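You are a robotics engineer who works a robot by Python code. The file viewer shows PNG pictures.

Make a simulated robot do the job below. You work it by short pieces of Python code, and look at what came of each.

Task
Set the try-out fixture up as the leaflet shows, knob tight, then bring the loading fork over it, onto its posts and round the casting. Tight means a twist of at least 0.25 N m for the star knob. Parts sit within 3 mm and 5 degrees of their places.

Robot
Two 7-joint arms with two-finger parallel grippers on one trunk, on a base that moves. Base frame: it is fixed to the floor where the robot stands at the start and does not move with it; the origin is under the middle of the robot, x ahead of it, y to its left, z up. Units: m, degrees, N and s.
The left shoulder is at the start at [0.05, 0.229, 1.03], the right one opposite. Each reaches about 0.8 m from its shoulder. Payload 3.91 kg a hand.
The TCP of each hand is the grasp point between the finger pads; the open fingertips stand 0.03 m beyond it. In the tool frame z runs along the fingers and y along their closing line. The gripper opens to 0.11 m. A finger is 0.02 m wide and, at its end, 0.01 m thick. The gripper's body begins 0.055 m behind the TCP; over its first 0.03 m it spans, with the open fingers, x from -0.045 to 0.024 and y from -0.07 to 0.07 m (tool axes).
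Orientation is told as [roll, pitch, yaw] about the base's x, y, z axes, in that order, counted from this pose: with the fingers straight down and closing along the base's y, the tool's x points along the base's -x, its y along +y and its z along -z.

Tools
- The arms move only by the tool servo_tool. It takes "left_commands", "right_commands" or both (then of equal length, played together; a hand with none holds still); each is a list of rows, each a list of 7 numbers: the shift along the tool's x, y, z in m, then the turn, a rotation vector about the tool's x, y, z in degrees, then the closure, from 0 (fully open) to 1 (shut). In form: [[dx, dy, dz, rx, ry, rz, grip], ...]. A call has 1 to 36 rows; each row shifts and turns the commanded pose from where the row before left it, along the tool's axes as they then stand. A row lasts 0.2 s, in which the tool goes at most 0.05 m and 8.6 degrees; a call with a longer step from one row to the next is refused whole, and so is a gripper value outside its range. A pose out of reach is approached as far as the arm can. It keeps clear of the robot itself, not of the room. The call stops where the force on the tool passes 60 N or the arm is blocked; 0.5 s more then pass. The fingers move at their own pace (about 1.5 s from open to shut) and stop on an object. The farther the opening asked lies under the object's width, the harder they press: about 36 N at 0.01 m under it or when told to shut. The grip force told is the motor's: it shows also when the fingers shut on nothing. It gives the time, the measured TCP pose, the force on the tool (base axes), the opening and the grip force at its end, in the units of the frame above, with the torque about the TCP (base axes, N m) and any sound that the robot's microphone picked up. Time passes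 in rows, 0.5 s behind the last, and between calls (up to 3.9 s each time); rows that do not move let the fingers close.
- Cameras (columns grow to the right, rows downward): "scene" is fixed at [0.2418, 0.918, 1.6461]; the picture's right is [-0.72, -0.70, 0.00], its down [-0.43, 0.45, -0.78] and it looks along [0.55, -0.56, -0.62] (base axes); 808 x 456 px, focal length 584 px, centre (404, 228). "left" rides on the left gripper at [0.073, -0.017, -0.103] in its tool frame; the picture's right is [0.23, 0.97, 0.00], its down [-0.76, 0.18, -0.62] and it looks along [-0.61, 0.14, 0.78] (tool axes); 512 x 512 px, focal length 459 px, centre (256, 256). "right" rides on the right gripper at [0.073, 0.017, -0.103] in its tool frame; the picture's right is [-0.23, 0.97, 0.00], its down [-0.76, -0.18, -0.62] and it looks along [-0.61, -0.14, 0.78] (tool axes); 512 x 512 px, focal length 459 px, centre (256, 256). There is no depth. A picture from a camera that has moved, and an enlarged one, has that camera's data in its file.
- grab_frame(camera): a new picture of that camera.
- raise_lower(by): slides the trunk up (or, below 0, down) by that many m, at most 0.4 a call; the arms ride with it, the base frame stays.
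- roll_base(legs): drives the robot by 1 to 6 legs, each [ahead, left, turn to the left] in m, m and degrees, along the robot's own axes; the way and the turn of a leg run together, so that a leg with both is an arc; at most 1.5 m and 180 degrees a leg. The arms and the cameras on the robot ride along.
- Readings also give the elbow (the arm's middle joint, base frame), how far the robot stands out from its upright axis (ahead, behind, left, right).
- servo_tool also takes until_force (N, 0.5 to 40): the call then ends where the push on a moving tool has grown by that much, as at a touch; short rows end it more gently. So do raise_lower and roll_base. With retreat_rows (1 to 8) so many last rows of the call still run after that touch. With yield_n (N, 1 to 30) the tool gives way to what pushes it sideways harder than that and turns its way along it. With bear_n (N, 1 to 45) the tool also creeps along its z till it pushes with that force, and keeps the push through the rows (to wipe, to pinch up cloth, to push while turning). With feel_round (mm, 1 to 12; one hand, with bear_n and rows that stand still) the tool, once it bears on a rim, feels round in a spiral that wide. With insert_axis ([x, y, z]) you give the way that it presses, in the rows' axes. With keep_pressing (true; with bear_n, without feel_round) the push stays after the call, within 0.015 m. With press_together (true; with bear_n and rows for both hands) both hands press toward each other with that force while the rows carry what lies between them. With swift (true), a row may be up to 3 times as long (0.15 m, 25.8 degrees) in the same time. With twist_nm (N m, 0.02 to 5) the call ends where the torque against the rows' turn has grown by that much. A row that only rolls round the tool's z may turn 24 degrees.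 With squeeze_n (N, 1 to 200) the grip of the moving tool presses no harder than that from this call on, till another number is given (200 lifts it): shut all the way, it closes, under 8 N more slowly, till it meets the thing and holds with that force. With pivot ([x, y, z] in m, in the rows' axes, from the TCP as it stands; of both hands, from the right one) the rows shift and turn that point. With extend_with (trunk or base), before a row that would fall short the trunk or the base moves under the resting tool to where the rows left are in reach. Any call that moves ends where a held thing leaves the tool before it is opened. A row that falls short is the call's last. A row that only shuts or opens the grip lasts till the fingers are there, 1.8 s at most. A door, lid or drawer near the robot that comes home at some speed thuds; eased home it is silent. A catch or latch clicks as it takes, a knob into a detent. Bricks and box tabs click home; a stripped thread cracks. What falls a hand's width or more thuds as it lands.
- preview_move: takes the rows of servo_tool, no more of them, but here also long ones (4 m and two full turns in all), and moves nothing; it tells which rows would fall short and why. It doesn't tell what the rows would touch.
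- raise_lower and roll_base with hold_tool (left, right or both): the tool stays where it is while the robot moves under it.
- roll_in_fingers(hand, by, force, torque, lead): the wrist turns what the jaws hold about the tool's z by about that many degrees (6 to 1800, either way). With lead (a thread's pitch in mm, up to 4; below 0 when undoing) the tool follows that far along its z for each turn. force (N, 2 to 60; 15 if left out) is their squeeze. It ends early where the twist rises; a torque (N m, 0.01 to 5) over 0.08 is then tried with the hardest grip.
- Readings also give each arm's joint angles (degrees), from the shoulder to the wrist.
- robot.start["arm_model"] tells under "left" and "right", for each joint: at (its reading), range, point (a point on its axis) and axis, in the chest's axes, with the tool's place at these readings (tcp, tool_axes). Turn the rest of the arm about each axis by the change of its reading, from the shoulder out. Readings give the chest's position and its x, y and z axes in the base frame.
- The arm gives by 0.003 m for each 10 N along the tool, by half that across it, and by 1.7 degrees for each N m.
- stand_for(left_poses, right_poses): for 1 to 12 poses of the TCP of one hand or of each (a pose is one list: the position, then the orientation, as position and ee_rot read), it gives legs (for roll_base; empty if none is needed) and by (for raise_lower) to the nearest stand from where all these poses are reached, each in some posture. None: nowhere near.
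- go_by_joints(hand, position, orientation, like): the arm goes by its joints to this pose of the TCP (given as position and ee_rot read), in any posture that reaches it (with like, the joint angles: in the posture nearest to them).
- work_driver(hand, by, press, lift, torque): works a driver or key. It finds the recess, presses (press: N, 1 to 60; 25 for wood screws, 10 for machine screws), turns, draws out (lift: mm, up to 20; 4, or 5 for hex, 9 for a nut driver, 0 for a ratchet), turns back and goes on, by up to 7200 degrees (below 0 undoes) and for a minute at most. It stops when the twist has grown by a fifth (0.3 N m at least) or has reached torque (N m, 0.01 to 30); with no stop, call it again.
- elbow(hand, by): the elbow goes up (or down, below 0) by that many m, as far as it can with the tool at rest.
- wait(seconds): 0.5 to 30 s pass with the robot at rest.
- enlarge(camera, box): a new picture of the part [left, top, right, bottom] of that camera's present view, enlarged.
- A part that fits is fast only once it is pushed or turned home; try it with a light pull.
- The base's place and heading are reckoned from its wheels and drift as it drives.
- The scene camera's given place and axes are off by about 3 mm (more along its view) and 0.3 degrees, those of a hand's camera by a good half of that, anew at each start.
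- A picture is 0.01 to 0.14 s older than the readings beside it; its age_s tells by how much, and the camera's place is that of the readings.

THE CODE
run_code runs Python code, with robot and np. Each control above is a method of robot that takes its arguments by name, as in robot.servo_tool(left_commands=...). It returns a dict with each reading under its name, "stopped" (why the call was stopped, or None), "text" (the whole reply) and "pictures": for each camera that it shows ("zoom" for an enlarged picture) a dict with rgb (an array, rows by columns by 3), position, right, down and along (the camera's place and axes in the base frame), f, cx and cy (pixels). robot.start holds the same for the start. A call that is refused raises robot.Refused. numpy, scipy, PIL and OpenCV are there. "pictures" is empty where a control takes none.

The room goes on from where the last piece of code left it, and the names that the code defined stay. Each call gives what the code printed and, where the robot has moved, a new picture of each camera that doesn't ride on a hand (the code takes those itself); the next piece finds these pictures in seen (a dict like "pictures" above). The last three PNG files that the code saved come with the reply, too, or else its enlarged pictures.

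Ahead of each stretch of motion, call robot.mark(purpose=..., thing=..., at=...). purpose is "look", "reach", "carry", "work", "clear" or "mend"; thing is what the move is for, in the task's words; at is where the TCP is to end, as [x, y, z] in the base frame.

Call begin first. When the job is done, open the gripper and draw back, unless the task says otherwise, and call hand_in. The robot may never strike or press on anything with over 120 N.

Request:
begin()

```text
The code runs in /workdir/runs/start0.
time: 0.0
left_position: [0.3786, 0.1745, 1.1814]
left_ee_rot: [0.0, 0.0, 0.1]
left_wrist_force: [-0.1, -0.1, 0.6]
left_torque: [0.01, 0.01, -0.03]
left_gripper_width: 0.11
left_grasp_force: 0.1
left_joint angles: [139.8, 34.9, -95.6, 85.0, -49.2, 115.2, -122.5]
left_elbow: [0.2249, 0.3919, 1.2301]
right_position: [0.4764, -0.1901, 1.1751]
right_ee_rot: [0.0, 0.1, 0.0]
right_wrist_force: [0.1, 0.8, -0.1]
right_torque: [0.01, 0.0, 0.01]
right_gripper_width: 0.1101
right_grasp_force: 0.1
right_joint angles: [134.1, 25.9, -101.7, 62.2, -57.8, 115.2, -140.5]
right_elbow: [0.2605, -0.3505, 1.2262]
trunk travel left (down, up): [-0.25, 0.253]
robot x, y, heading: [0.0009, -0.0019, -0.1]
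stands out: [0.524, 0.295, 0.455, 0.415]
chest position: [-0.0006, -0.0002, 1.0307]
chest axes: [[1.0, 0.0, 0.0], [0.0, 1.0, 0.0], [0.0, 0.0, 1.0]]
at 0 s; pictures: scene
```

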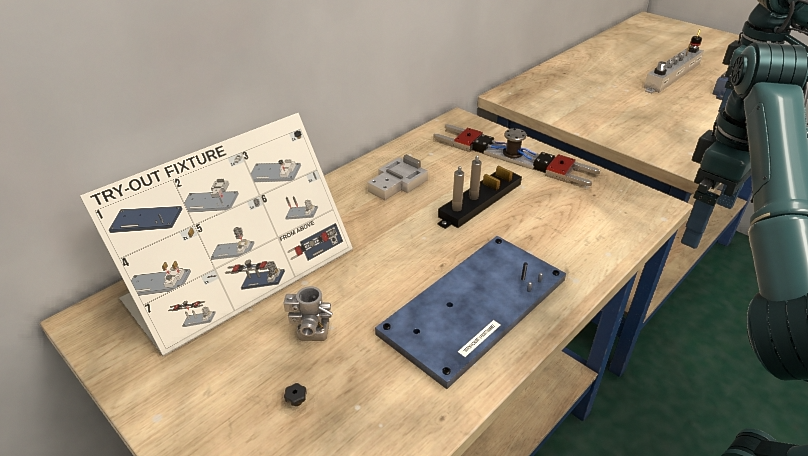

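```python
from PIL import Image
print(robot.start.keys())
print(robot.start['arm_model'])
p=robot.start['pictures']['scene']
print({k:v for k,v in p.items() if k!='rgb'})
r=robot.enlarge(camera='scene',box=[70,100,370,370]); print(r['text']); print(r['pictures']['zoom']['rgb'].shape)
Image.fromarray(r['pictures']['zoom']['rgb']).save('a.png')
r=robot.enlarge(camera='scene',box=[350,110,620,240])
Image.fromarray(r['pictures']['zoom']['rgb']).save('b.png')
r=robot.enlarge(camera='scene',box=[260,220,590,420])
Image.fromarray(r['pictures']['zoom']['rgb']).save('c.png')
```

```text
dict_keys(['stopped', 'text', 'time', 'left_position', 'left_ee_rot', 'left_wrist_force', 'left_torque', 'left_gripper_width', 'left_grasp_force', 'left_joint angles', 'left_elbow', 'right_position', 'right_ee_rot', 'right_wrist_force', 'right_torque', 'right_gripper_width', 'right_grasp_force', 'right_joint angles', 'right_elbow', 'trunk travel left (down, up)', 'robot x, y, heading', 'stands out', 'chest position', 'chest axes', 'pictures', 'arm_model'])
{'left': {'at': [139.82, 34.9, -95.59, 84.96, -49.15, 115.16, -122.47], 'range': [[-66.0, 170.0], [-23.0, 147.0], [-147.0, 147.0], [2.0, 144.0], [-164.0, 164.0], [-115.0, 115.0], [-172.0, 172.0]], 'point': [[0.05, 0.1646, 0.0], [0.05, 0.229, 0.0], [0.0992, 0.2822, 0.0583], [0.2229, 0.39, 0.2017], [0.2794, 0.3296, 0.2544], [0.3786, 0.174, 0.3412], [0.3786, 0.174, 0.2862]], 'axis': [[0.0, -1.0, 0.0], [-0.764, 0.0, 0.6452], [-0.5292, -0.5721, -0.6266], [0.7244, 0.0799, -0.6847], [-0.4866, 0.7628, -0.4257], [0.8432, 0.5376, -0.0004], [0.0, 0.0008, 1.0]], 'slides': [False, False, False, False, False, False, False], 'tcp': [0.3786, 0.1739, 0.1512], 'tool_axes': [[-1.0, -0.0009, 0.0], [-0.0009, 1.0, -0.0008], [0.0, -0.0008, -1.0]]}, 'right': {'at': [134.05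, 25.93, -101.74, 62.18, -57.79, 115.16, -140.52], 'range': [[-66.0, 170.0], [-23.0, 147.0], [-147.0, 147.0], [2.0, 144.0], [-164.0, 164.0], [-115.0, 115.0], [-172.0, 172.0]], 'point': [[0.05, -0.1646, 0.0], [0.05, -0.229, 0.0], [0.1101, -0.2697, 0.0582], [0.2593, -0.347, 0.1969], [0.3337, -0.3077, 0.2474], [0.4762, -0.1905, 0.3343], [0.4763, -0.1905, 0.2793]], 'axis': [[0.0, -1.0, 0.0], [0.6953, 0.0, -0.7187], [0.6463, -0.4373, 0.6253], [-0.6169, 0.1829, 0.7655], [0.6989, 0.5746, 0.4259], [-0.6351, 0.7724, 0.0], [0.0006, 0.0005, -1.0]], 'slides': [False, False, False, False, False, False, False], 'tcp': [0.4764, -0.1904, 0.1443], 'tool_axes': [[-1.0, 0.0009, -0.0006], [0.0009, 1.0, 0.0005], [0.0006, 0.0005, -1.0]]}}
{'position': array([0.2418, 0.918 , 1.6461]), 'right': array([-0.7178, -0.6962,  0.    ]), 'down': array([-0.433 ,  0.4465, -0.783 ]), 'along': array([ 0.5452, -0.5621, -0.622 ]), 'f': 584.3, 'cx': 404.0, 'cy': 228.0, 'age_s': 0.088}
1.69 times; it has an f, cx and cy of its own
(456, 808, 3)
at 0 s; pictures: a.png, b.png, c.png
```

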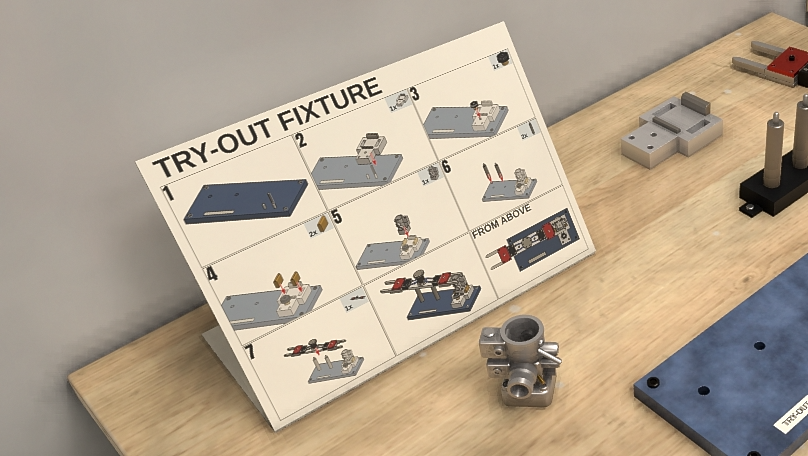

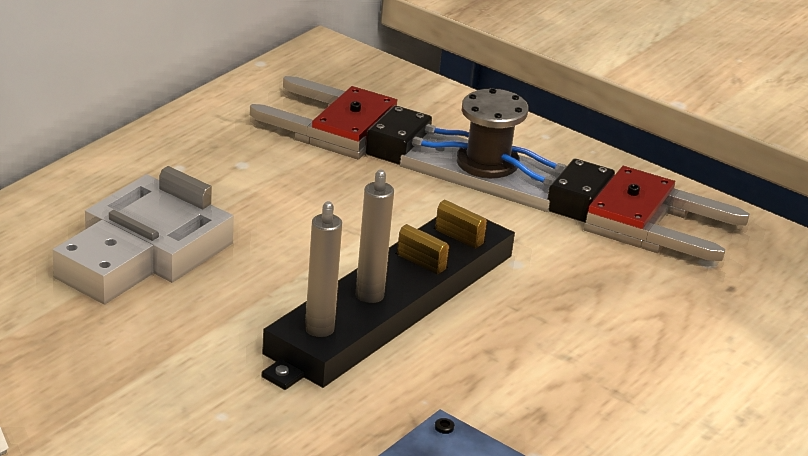

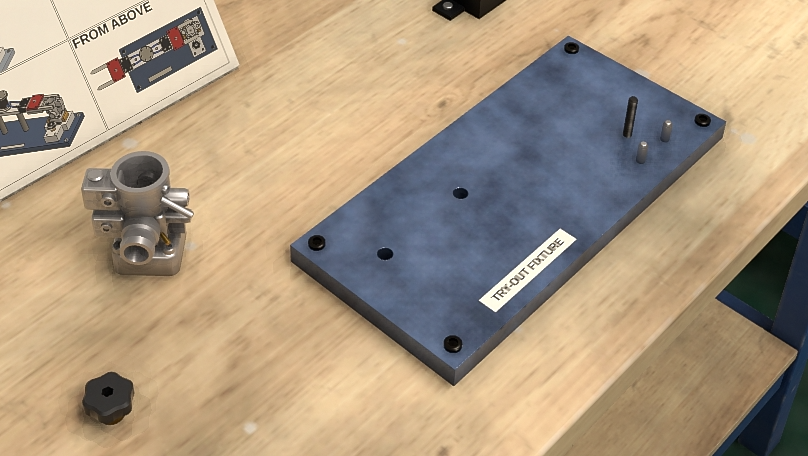

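```python
def zoom(cam,box,name=None):
    r=robot.enlarge(camera=cam,box=box); p=r['pictures']['zoom']
    if name: Image.fromarray(p['rgb']).save(name)
    return p
zoom('scene',[170,135,290,215],'a.png')
zoom('scene',[230,120,330,190],'b.png')
zoom('scene',[115,215,235,300],'c.png')
```

```text
at 0 s; pictures: a.png, b.png, c.png
```

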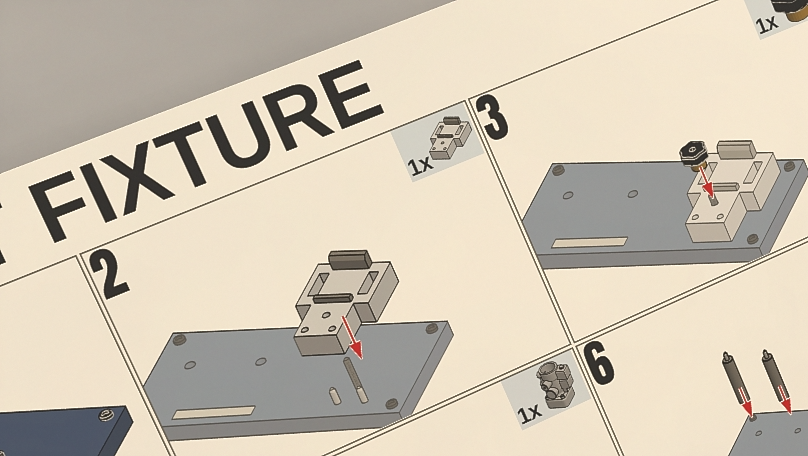

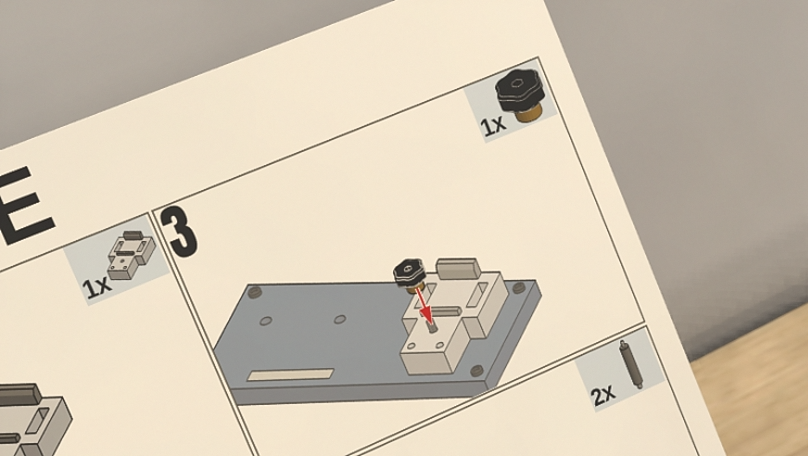

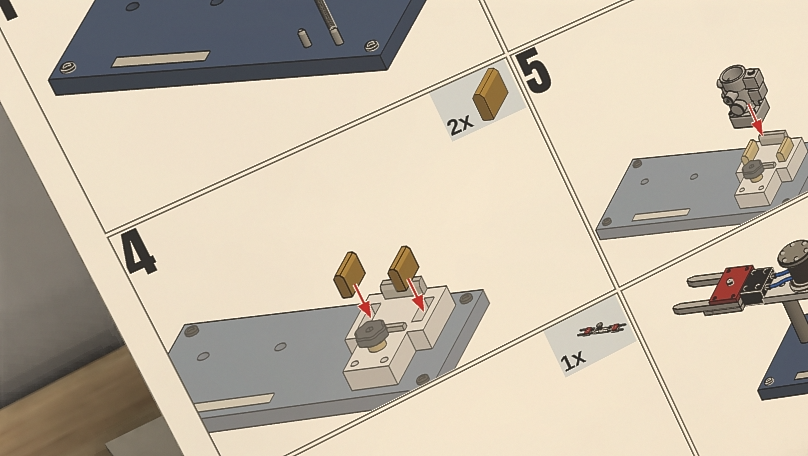

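```python
zoom('scene',[190,205,290,265],'a.png')
zoom('scene',[260,205,360,275],'b.png')
zoom('scene',[205,245,305,305],'c.png')
```

```text
at 0 s; pictures: a.png, b.png, c.png
```

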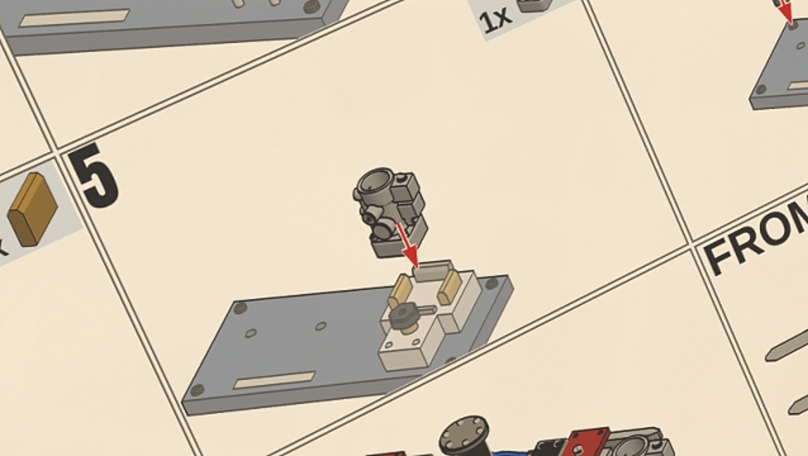

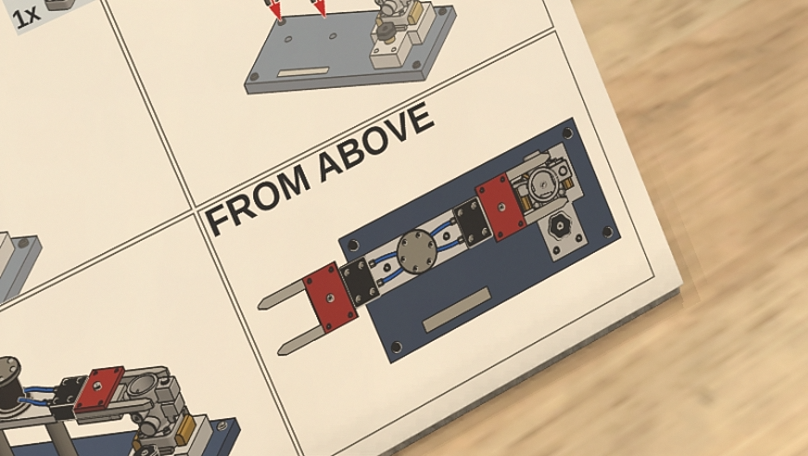

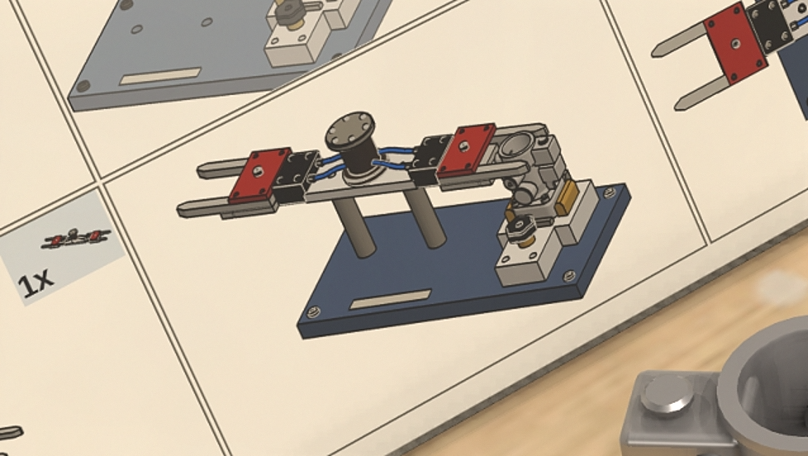

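```python
import cv2
S=robot.start['pictures']['scene']
def ray(p,u,v):
    d=np.array(p['along'])+np.array(p['right'])*(u-p['cx'])/p['f']+np.array(p['down'])*(v-p['cy'])/p['f']
    return d/np.linalg.norm(d)
def onz(p,u,v,z):
    d=ray(p,u,v); o=np.array(p['position']); return o+d*(z-o[2])/d[2]
def proj(p,X):
    X=np.asarray(X,float)-np.array(p['position'])
    A=np.array([p['right'],p['down'],p['along']]).T
    c=np.linalg.solve(A,X.T).T
    return np.stack([p['cx']+p['f']*c[...,0]/c[...,2],p['cy']+p['f']*c[...,1]/c[...,2]],-1)
def z2s(p,u,v,S=S):
    return proj(S,np.array(p['position'])+ray(p,u,v))
src=np.float32([[81,195],[299,113],[352,251],[163,354]])
dst=np.float32([[0,0],[2970,0],[2970,2100],[0,2100]])
H=cv2.getPerspectiveTransform(src,dst)
def panel(x0,y0,x1,y1,name,sc=1.3):
    c=cv2.perspectiveTransform(np.float32([[[x0,y0],[x1,y0],[x1,y1],[x0,y1]]]),np.linalg.inv(H))[0]
    p=zoom('scene',[int(c[:,0].min())-1,int(c[:,1].min())-1,int(c[:,0].max())+2,int(c[:,1].max())+2])
    q=np.float32([[0,0],[808,0],[808,456],[0,456]])
    s=np.float32([z2s(p,*a) for a in q])
    Hz=cv2.getPerspectiveTransform(q,s)
    T=np.array([[sc,0,-x0*sc],[0,sc,-y0*sc],[0,0,1]])
    im=cv2.warpPerspective(p['rgb'],T@H@Hz,(int((x1-x0)*sc),int((y1-y0)*sc)),flags=cv2.INTER_CUBIC)
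    Image.fromarray(im).save(name)
    print({k:v for k,v in p.items() if k!='rgb'})
panel(1950,1400,2900,2050,'a.png')
panel(1020,1400,1980,2050,'b.png')
panel(1020,830,1980,1460,'c.png')
```

```text
{'position': array([0.2418, 0.918 , 1.6461]), 'right': array([-0.7178, -0.6962,  0.    ]), 'down': array([-0.433 ,  0.4465, -0.783 ]), 'along': array([ 0.5452, -0.5621, -0.622 ]), 'f': 3649.7, 'cx': 981.8, 'cy': 124.9, 'age_s': 0.088}
{'position': array([0.2418, 0.918 , 1.6461]), 'right': array([-0.7178, -0.6962,  0.    ]), 'down': array([-0.433 ,  0.4465, -0.783 ]), 'along': array([ 0.5452, -0.5621, -0.622 ]), 'f': 3415.8, 'cx': 1278.0, 'cy': -35.1, 'age_s': 0.088}
{'position': array([0.2418, 0.918 , 1.6461]), 'right': array([-0.7178, -0.6962,  0.    ]), 'down': array([-0.433 ,  0.4465, -0.783 ]), 'along': array([ 0.5452, -0.5621, -0.622 ]), 'f': 3460.1, 'cx': 1395.9, 'cy': 195.4, 'age_s': 0.088}
at 0 s; pictures: a.png, b.png, c.png
```

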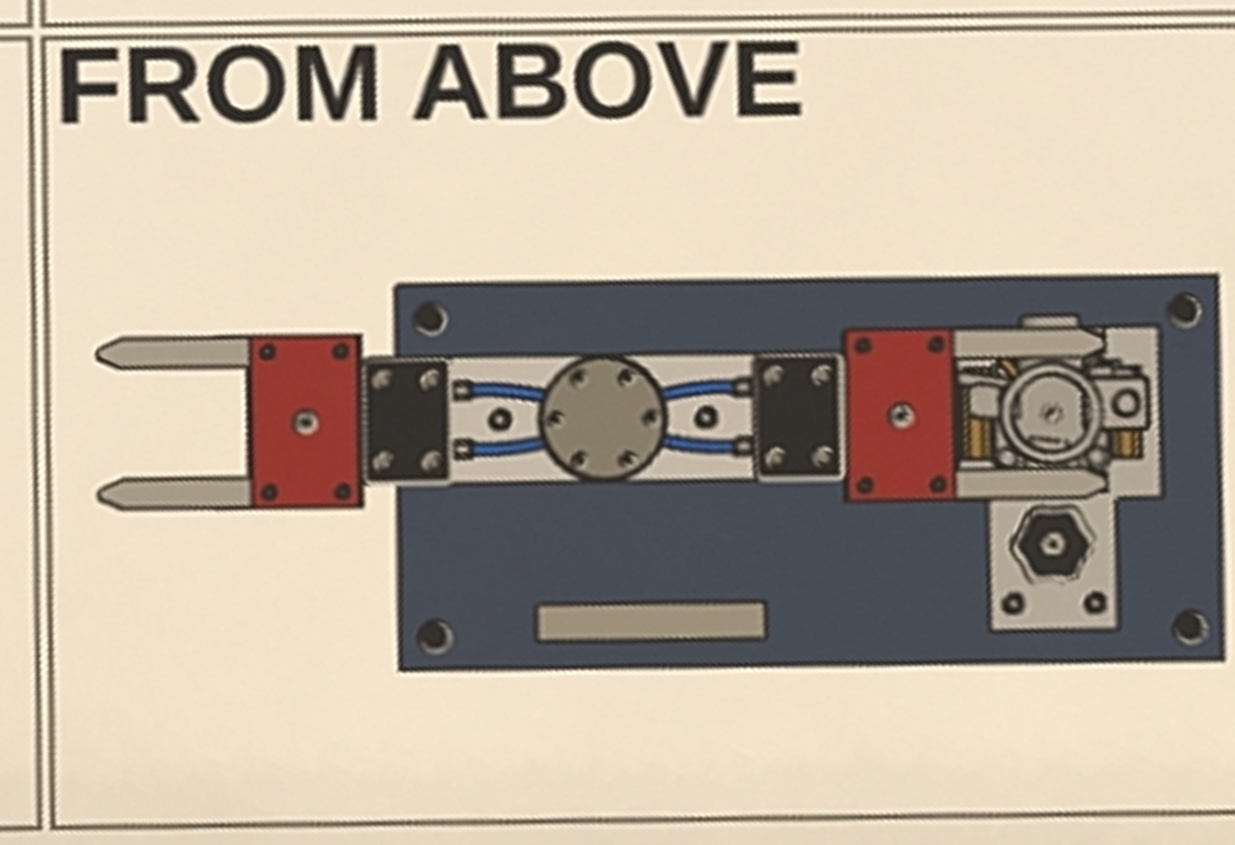

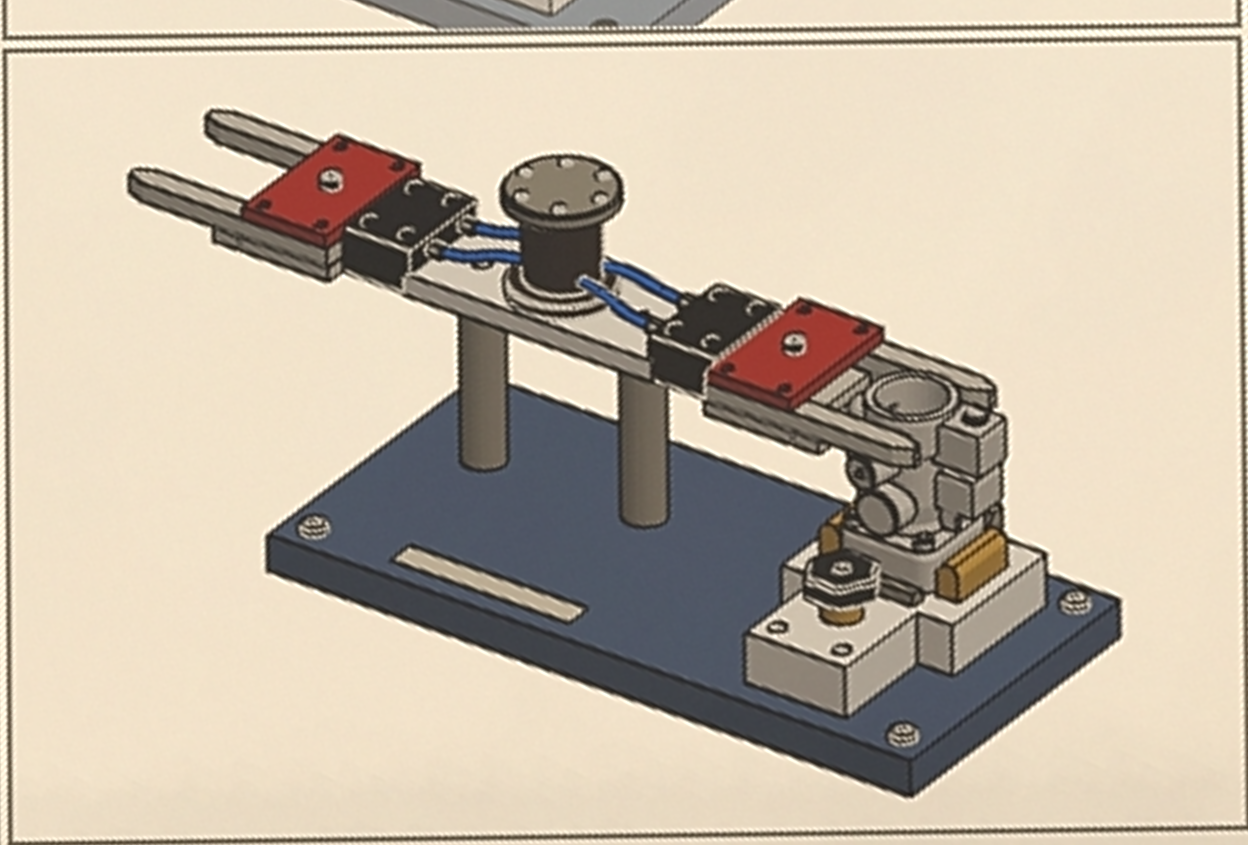

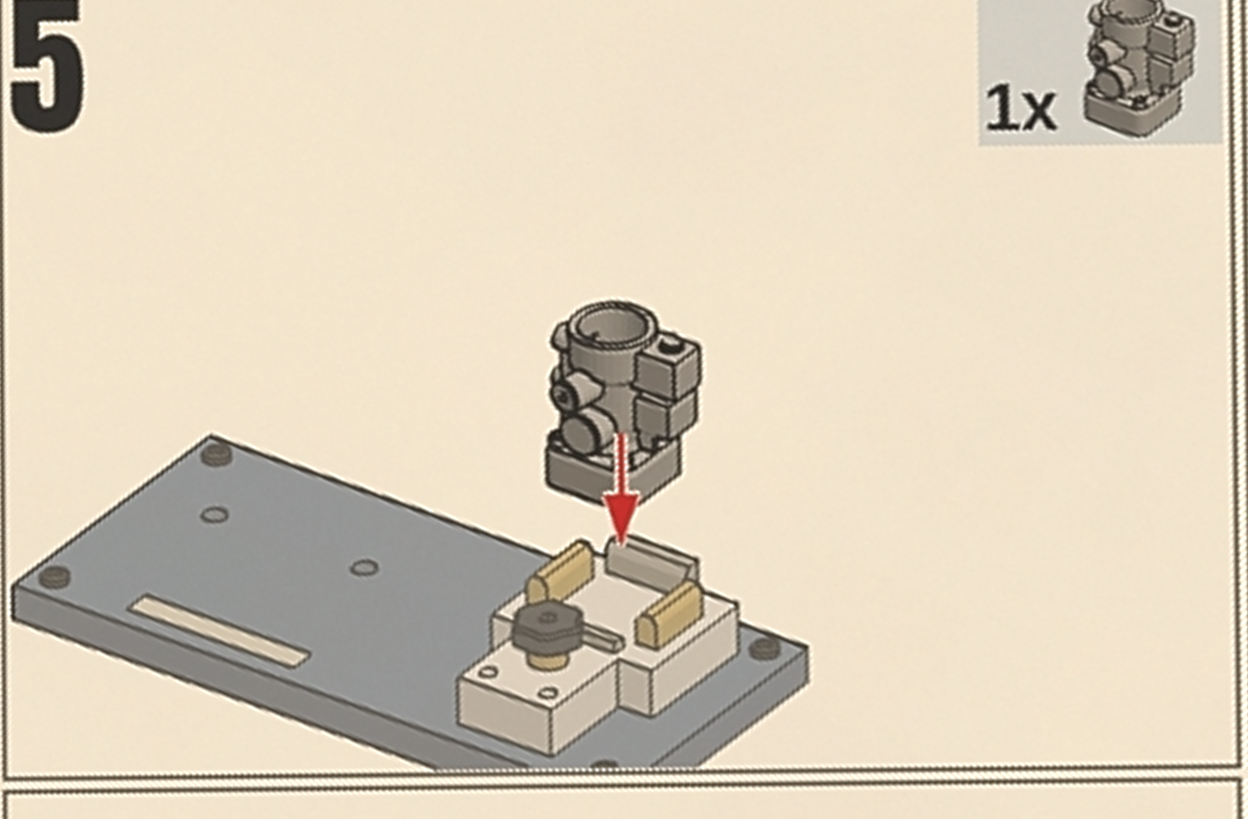

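```python
panel(50,830,1050,1460,'a.png')
panel(1950,830,2900,1460,'b.png')
panel(50,1400,1050,2050,'c.png')
```

```text
{'position': array([0.2418, 0.918 , 1.6461]), 'right': array([-0.7178, -0.6962,  0.    ]), 'down': array([-0.433 ,  0.4465, -0.783 ]), 'along': array([ 0.5452, -0.5621, -0.622 ]), 'f': 3134.5, 'cx': 1667.4, 'cy': 26.8, 'age_s': 0.088}
{'position': array([0.2418, 0.918 , 1.6461]), 'right': array([-0.7178, -0.6962,  0.    ]), 'down': array([-0.433 ,  0.4465, -0.783 ]), 'along': array([ 0.5452, -0.5621, -0.622 ]), 'f': 3700.4, 'cx': 1091.2, 'cy': 367.3, 'age_s': 0.088}
{'position': array([0.2418, 0.918 , 1.6461]), 'right': array([-0.7178, -0.6962,  0.    ]), 'down': array([-0.433 ,  0.4465, -0.783 ]), 'along': array([ 0.5452, -0.5621, -0.622 ]), 'f': 3098.0, 'cx': 1544.0, 'cy': -190.9, 'age_s': 0.088}
at 0 s; pictures: a.png, b.png, c.png
```

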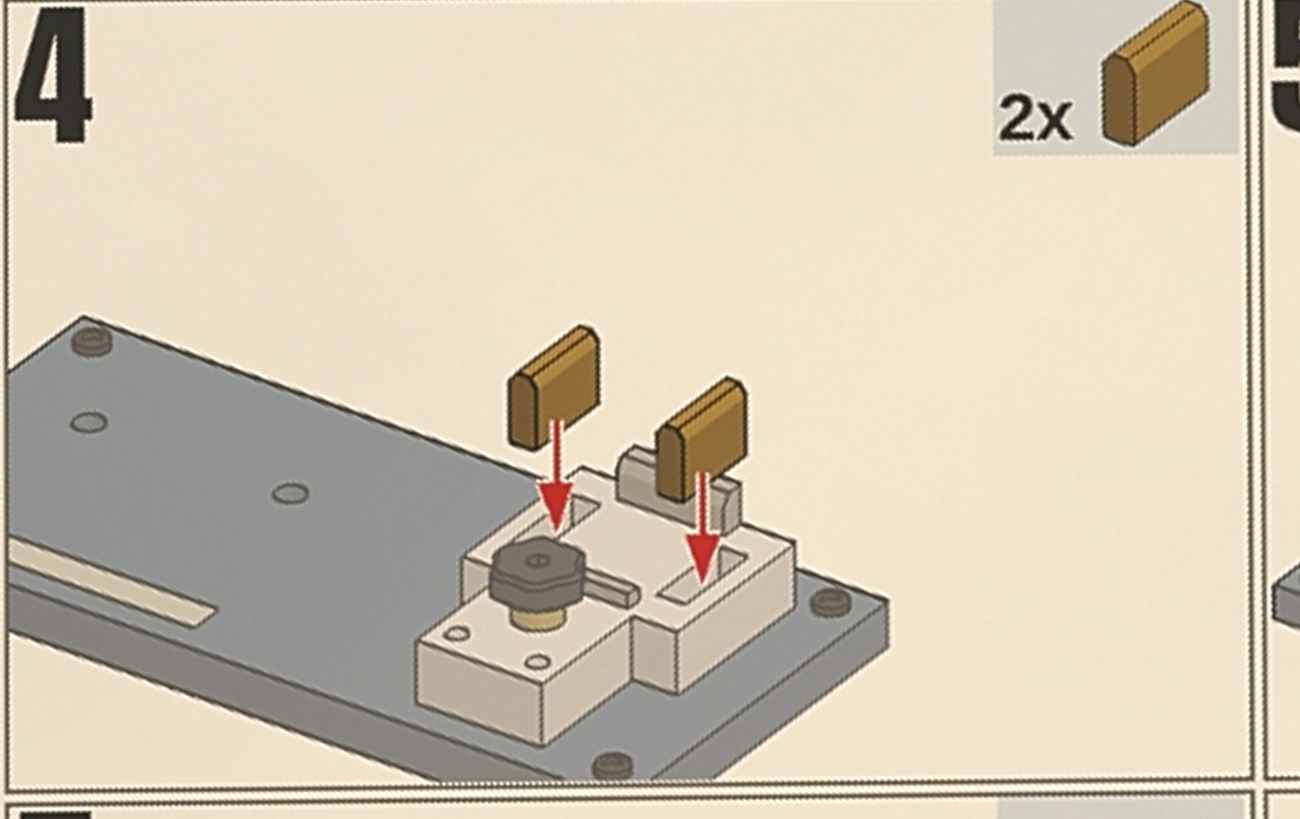

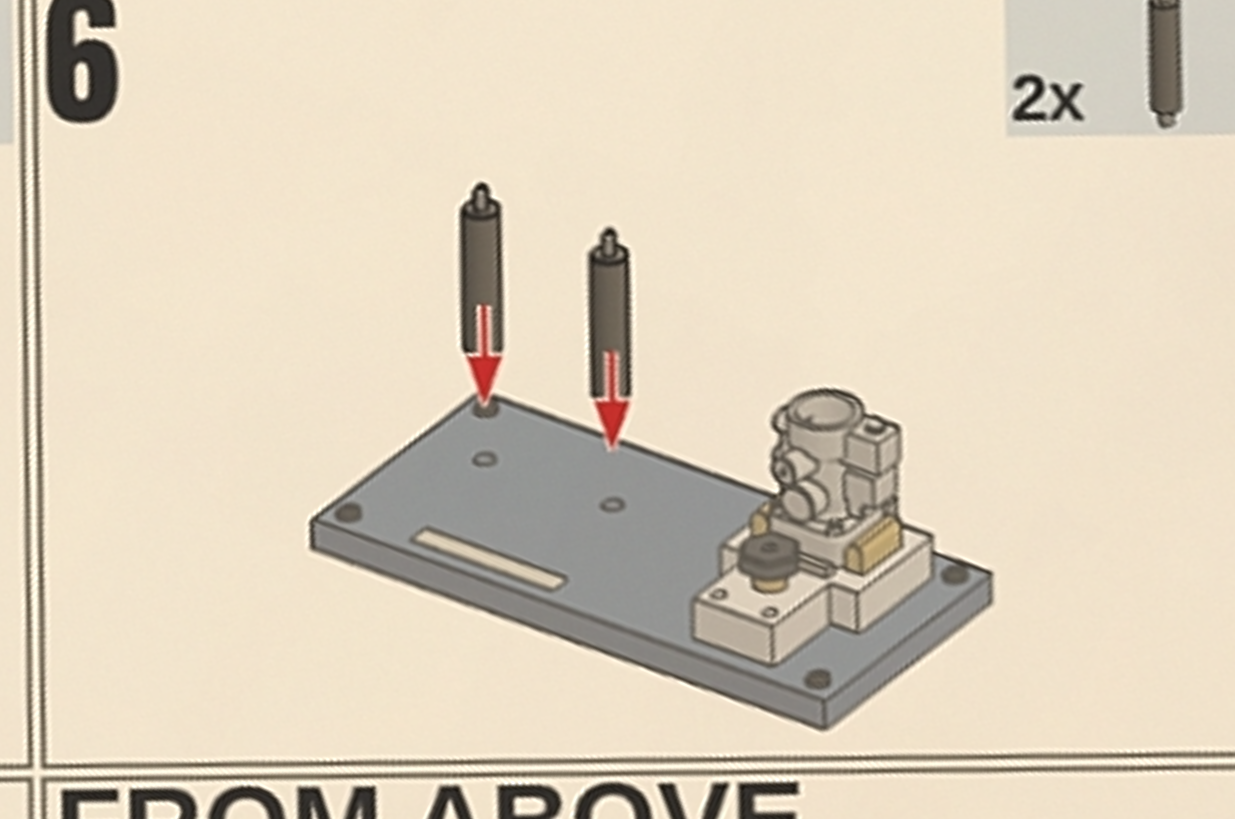

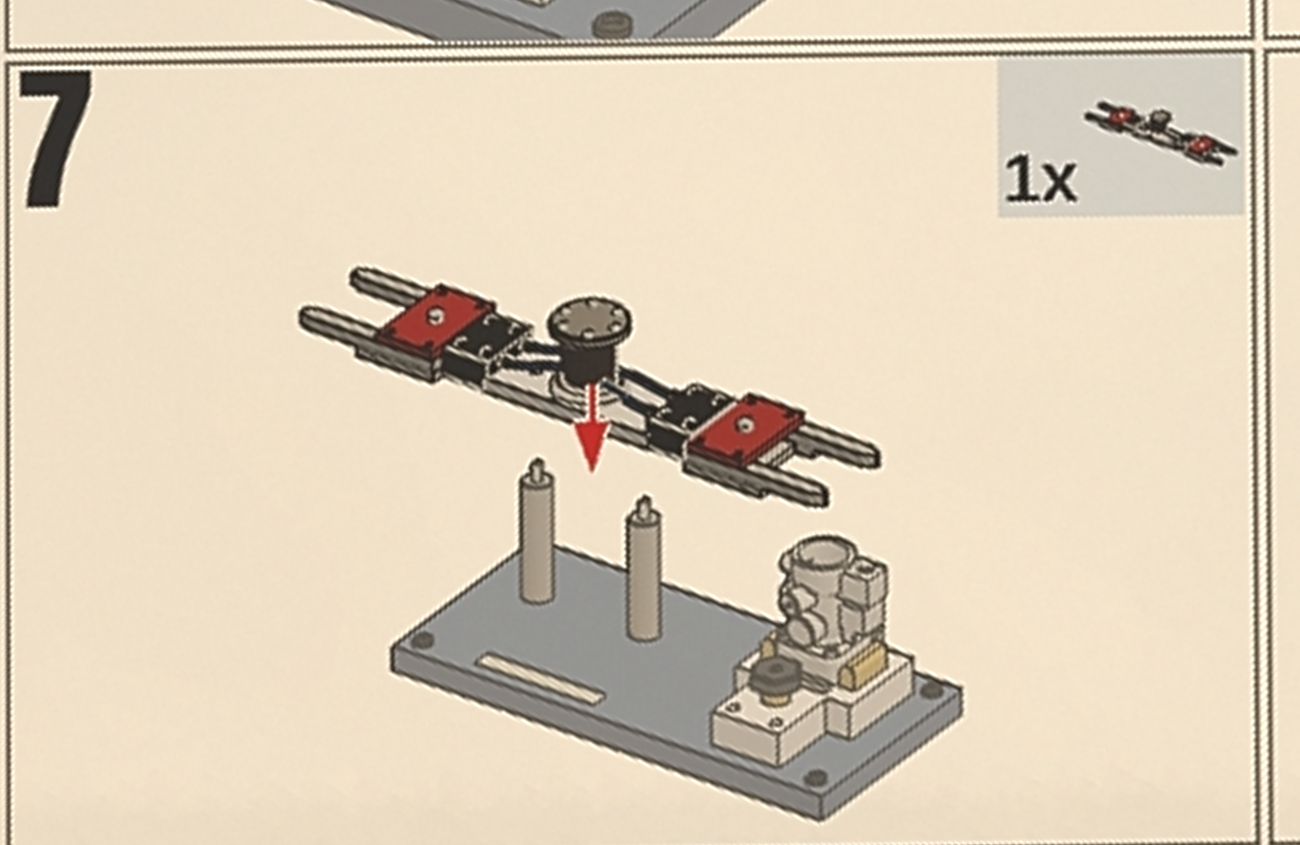

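```python
Zc=zoom('scene',[270,280,350,345],'a.png')
Zn=zoom('scene',[355,145,440,205],'b.png')
Zr=zoom('scene',[425,150,530,232],'c.png')
```

```text
at 0 s; pictures: a.png, b.png, c.png
```

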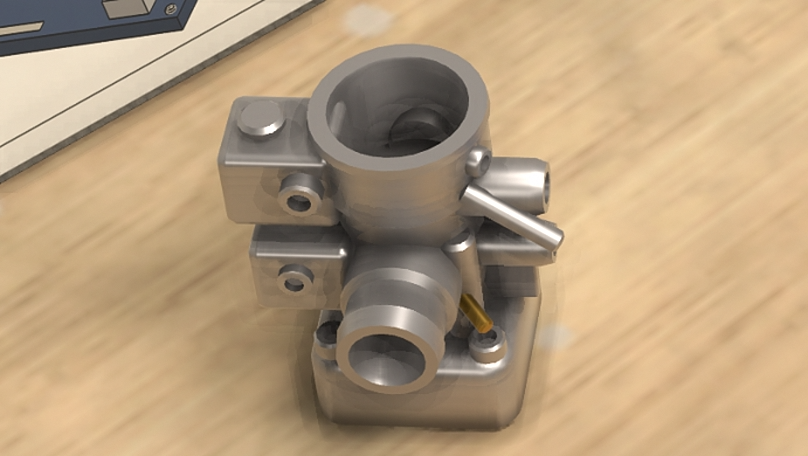

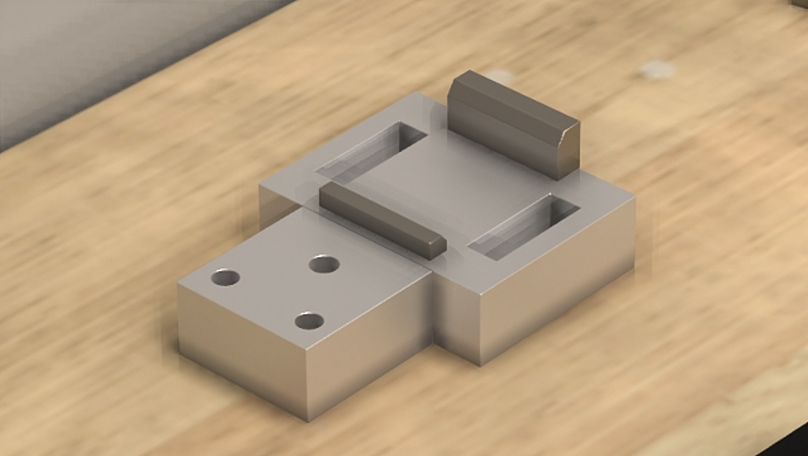

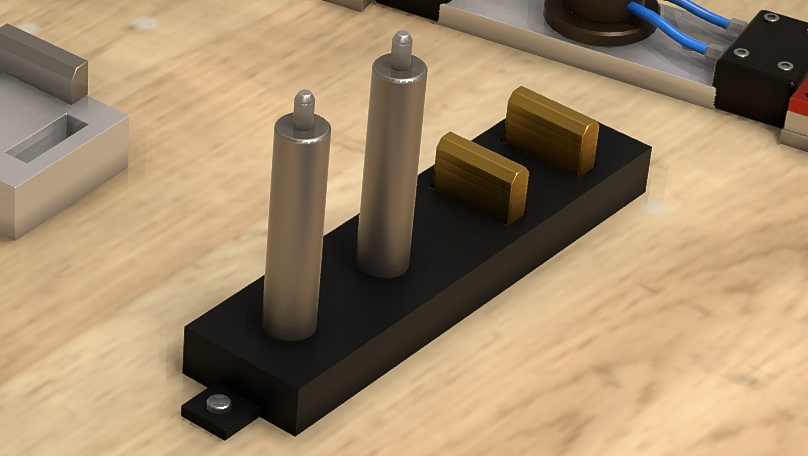

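```python
L0=robot.grab_frame(camera='left')['pictures']['left']; R0=robot.grab_frame(camera='right')['pictures']['right']
Image.fromarray(L0['rgb']).resize((1024,1024)).save('a.png');Image.fromarray(R0['rgb']).resize((1024,1024)).save('b.png')
print({k:v for k,v in L0.items() if k!='rgb'});print({k:v for k,v in R0.items() if k!='rgb'})
Zk=zoom('scene',[265,375,325,415],'c.png')
```

```text
{'position': array([0.3069, 0.1581, 1.2844]), 'right': array([-2.283e-01,  9.736e-01, -8.000e-04]), 'down': array([0.7609, 0.1789, 0.6237]), 'along': array([ 0.6073,  0.1418, -0.7817]), 'f': 458.7, 'cx': 256.0, 'cy': 256.0, 'age_s': 0.021}
{'position': array([ 0.4036, -0.1731,  1.2779]), 'right': array([ 2.272e-01,  9.739e-01, -2.000e-04]), 'down': array([ 0.7607, -0.1773,  0.6245]), 'along': array([ 0.6082, -0.142 , -0.781 ]), 'f': 458.7, 'cx': 256.0, 'cy': 256.0, 'age_s': 0.033}
at 0 s; pictures: a.png, b.png, c.png
```

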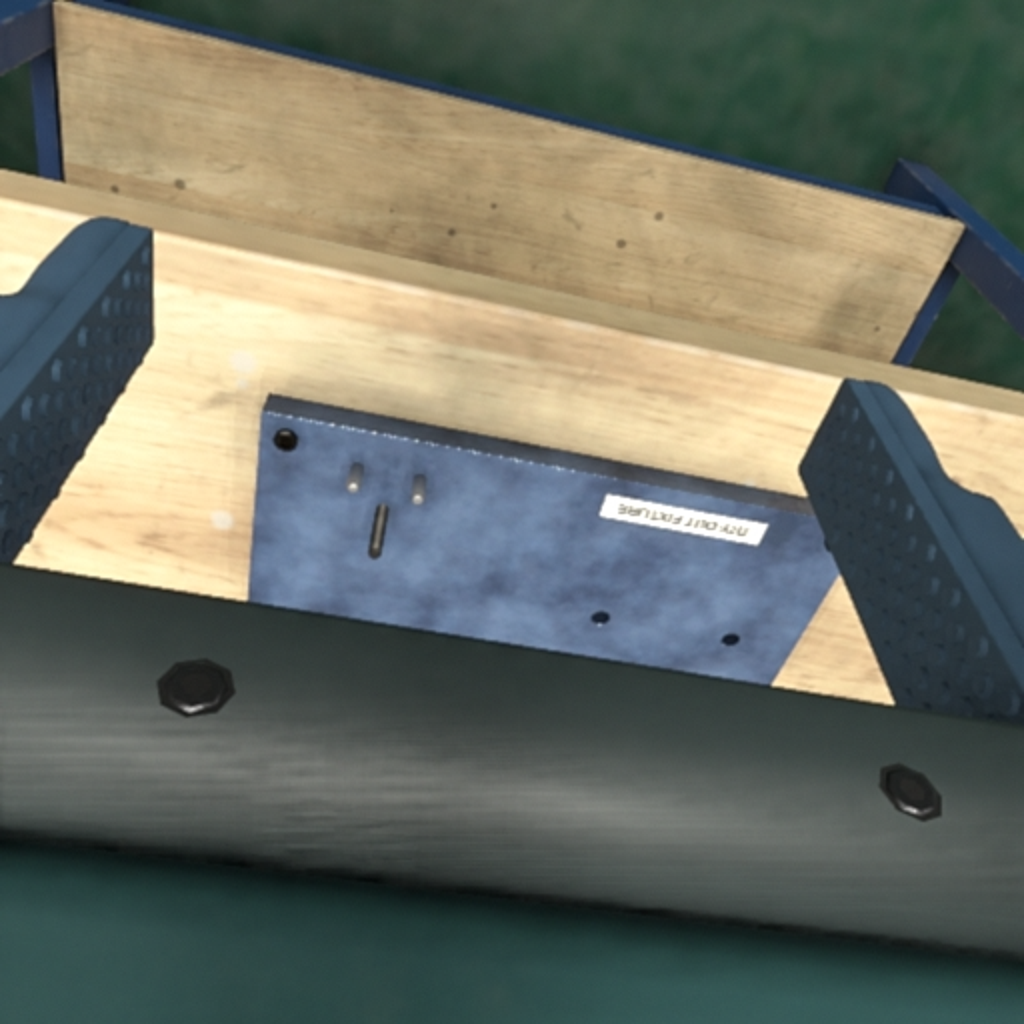

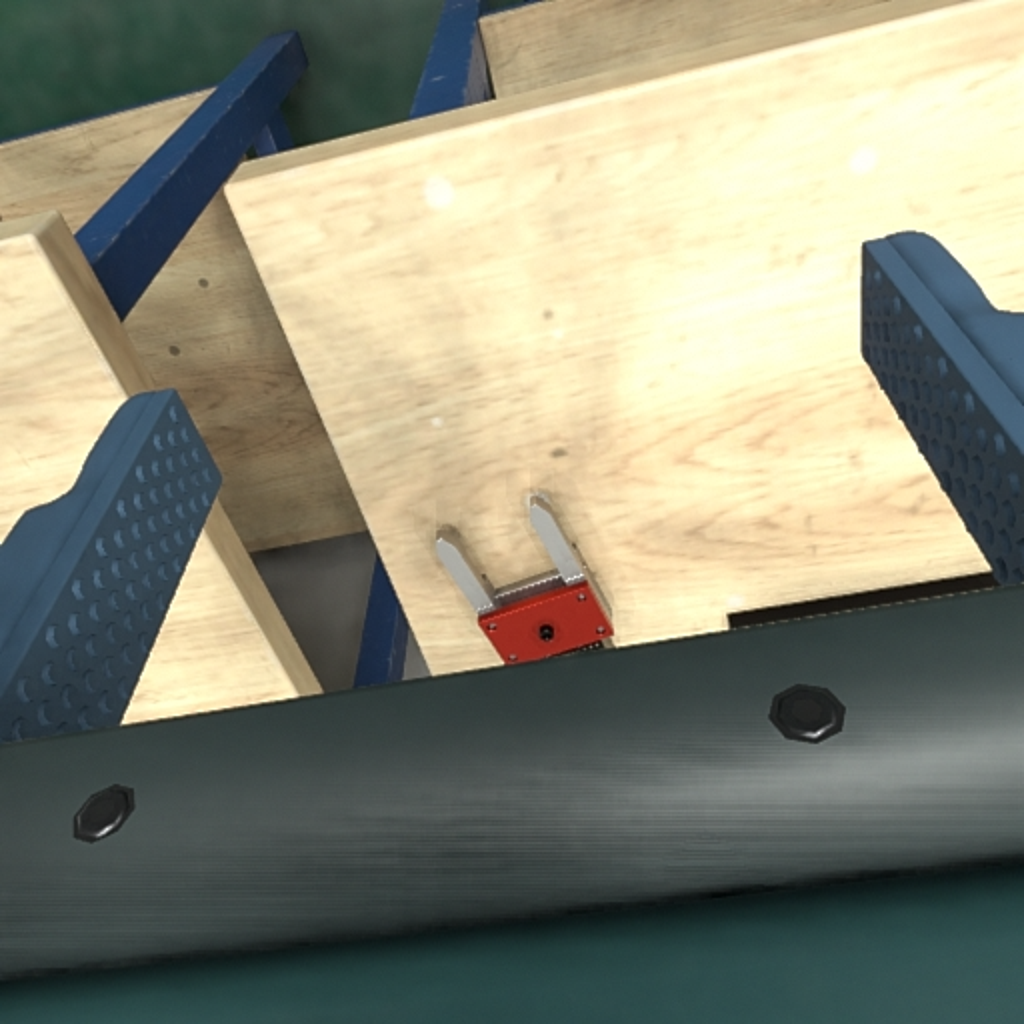

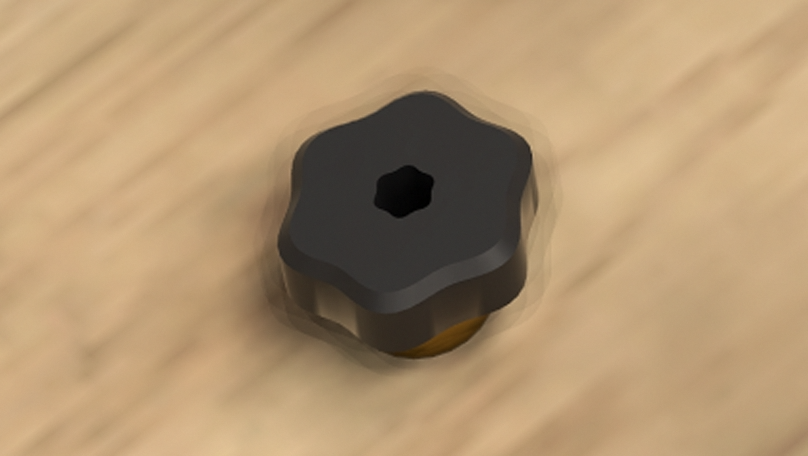

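```python
Zp1=zoom('scene',[485,228,580,300],'a.png')
Zp2=zoom('scene',[368,290,485,392],'b.png')
ZL1=zoom('left',[120,185,230,295],'c.png')
print(ZL1['rgb'].shape)
```

```text
(512, 512, 3)
at 0 s; pictures: a.png, b.png, c.png
```

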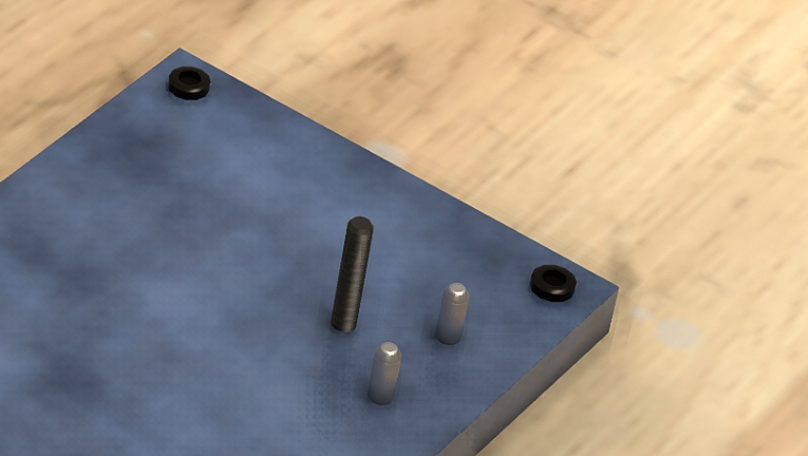

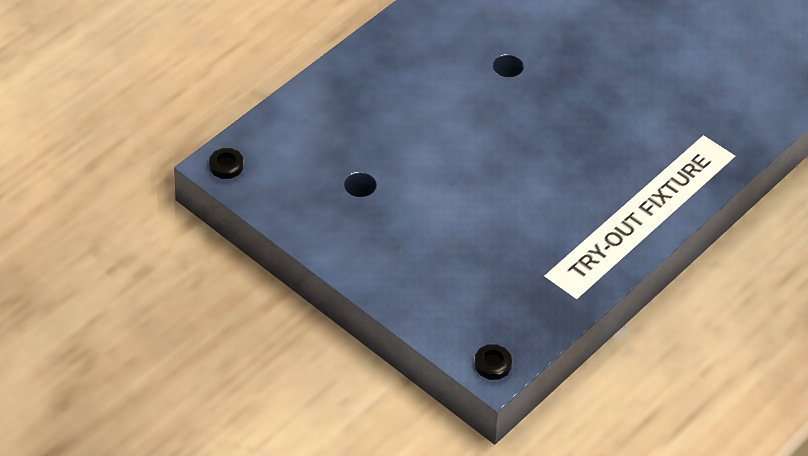

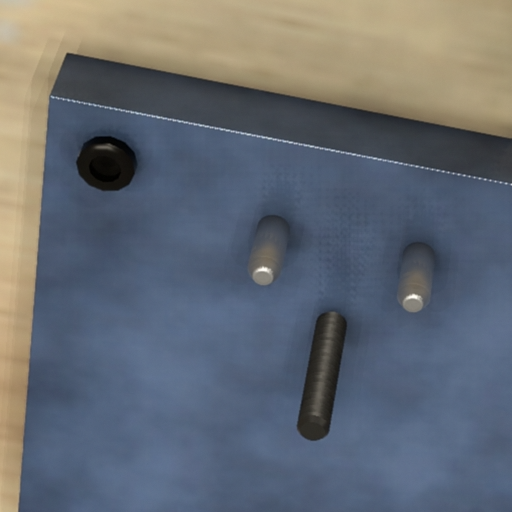

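```python
ZL2=zoom('left',[285,230,395,340],'a.png')
ZR1=zoom('right',[205,230,315,340],'b.png')
Zf1=zoom('scene',[515,135,610,195],'c.png')
```

```text
at 0 s; pictures: a.png, b.png, c.png
```

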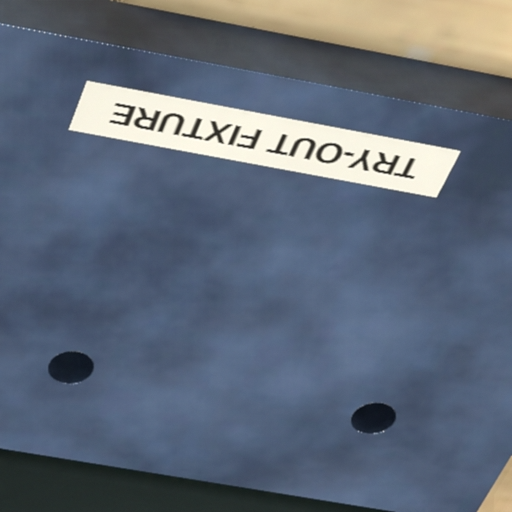

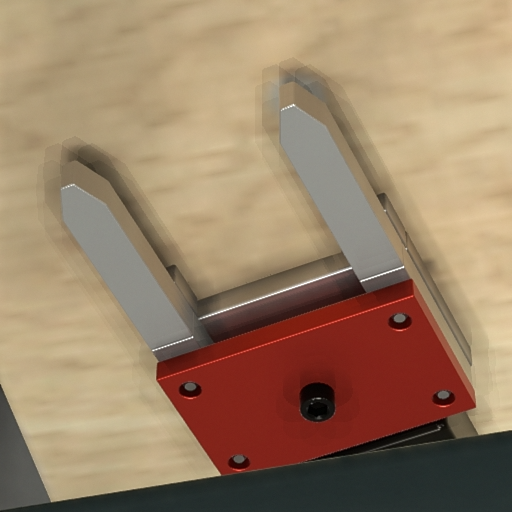

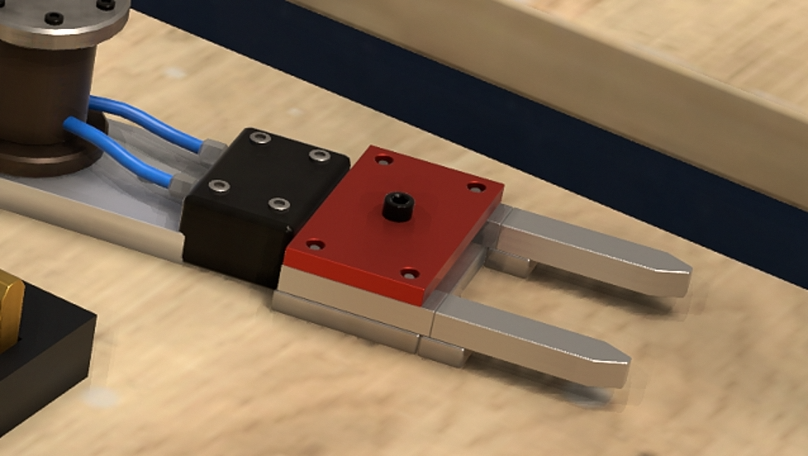

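```python
np.set_printoptions(precision=4,suppress=True,linewidth=150)
def tri(*obs):
    A=np.zeros((3,3));b=np.zeros(3)
    for p,u,v in obs:
        d=ray(p,u,v);M=np.eye(3)-np.outer(d,d);A+=M;b+=M@np.array(p['position'])
    X=np.linalg.solve(A,b)
    res=[np.linalg.norm(np.cross(X-np.array(p['position']),ray(p,u,v)))*1000 for p,u,v in obs]
    return X,np.round(res,2)
T={}
T['corner_top']=((Zp1,618.5,288),(ZL1,50.5,96.5))
T['corner_bot']=((Zp1,609,333),(ZL1,67,53))
T['dowR_top']=((Zp1,457,289),(ZL1,262.5,275.5))
T['dowL_top']=((Zp1,389,348.5),(ZL1,413,302.5))
T['stud_top']=((Zp1,360,225.5),(ZL1,313,427))
T['holeR']=((Zp2,508,65.5),(ZL2,71,367))
T['holeL']=((Zp2,360.5,184),(ZL2,373.5,418))
T['lab1']=((Zp2,735.5,156),(ZL2,87,80.5))
T['lab2']=((Zp2,703.5,135.5),(ZL2,68,129.5))
T['lab3']=((Zp2,577,299),(ZL2,461,151))
T['lab4']=((Zp2,544,276),(ZL2,437.5,197.5))
T['red1']=((Zf1,424,291),(ZR1,414,295))
T['red2']=((Zf1,504,183.5),(ZR1,157,379))
T['red3']=((Zf1,285,250),(ZR1,475,403))
T['redscrew']=((Zf1,399,200),(ZR1,318,408))
for k,v in T.items(): print(k,*tri(*v))
```

```text
corner_top [0.6017 0.086  0.8575] [0.33 0.33]
corner_bot [0.6015 0.0859 0.8384] [0.31 0.31]
dowR_top [0.6275 0.1418 0.8776] [0.46 0.46]
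dowL_top [0.6272 0.1782 0.8778] [0.51 0.51]
stud_top [0.6535 0.16   0.8988] [0.52 0.52]
holeR [0.711  0.3119 0.8586] [0.35 0.35]
holeL [0.7105 0.4021 0.8589] [0.32 0.32]
lab1 [0.6127 0.2866 0.8588] [0.46 0.46]
lab2 [0.6288 0.2865 0.8587] [0.3 0.3]
lab3 [0.6122 0.387  0.8592] [0.39 0.39]
lab4 [0.6283 0.3872 0.8593] [0.38 0.38]
red1 [ 0.7943 -0.2161  0.8641] [0.16 0.16]
red2 [ 0.8099 -0.2906  0.8642] [0.56 0.56]
red3 [ 0.8404 -0.2071  0.8629] [0.52 0.52]
redscrew [ 0.8251 -0.2488  0.87  ] [0.49 0.49]
at 0 s; pictures: none, as the robot has not moved
```

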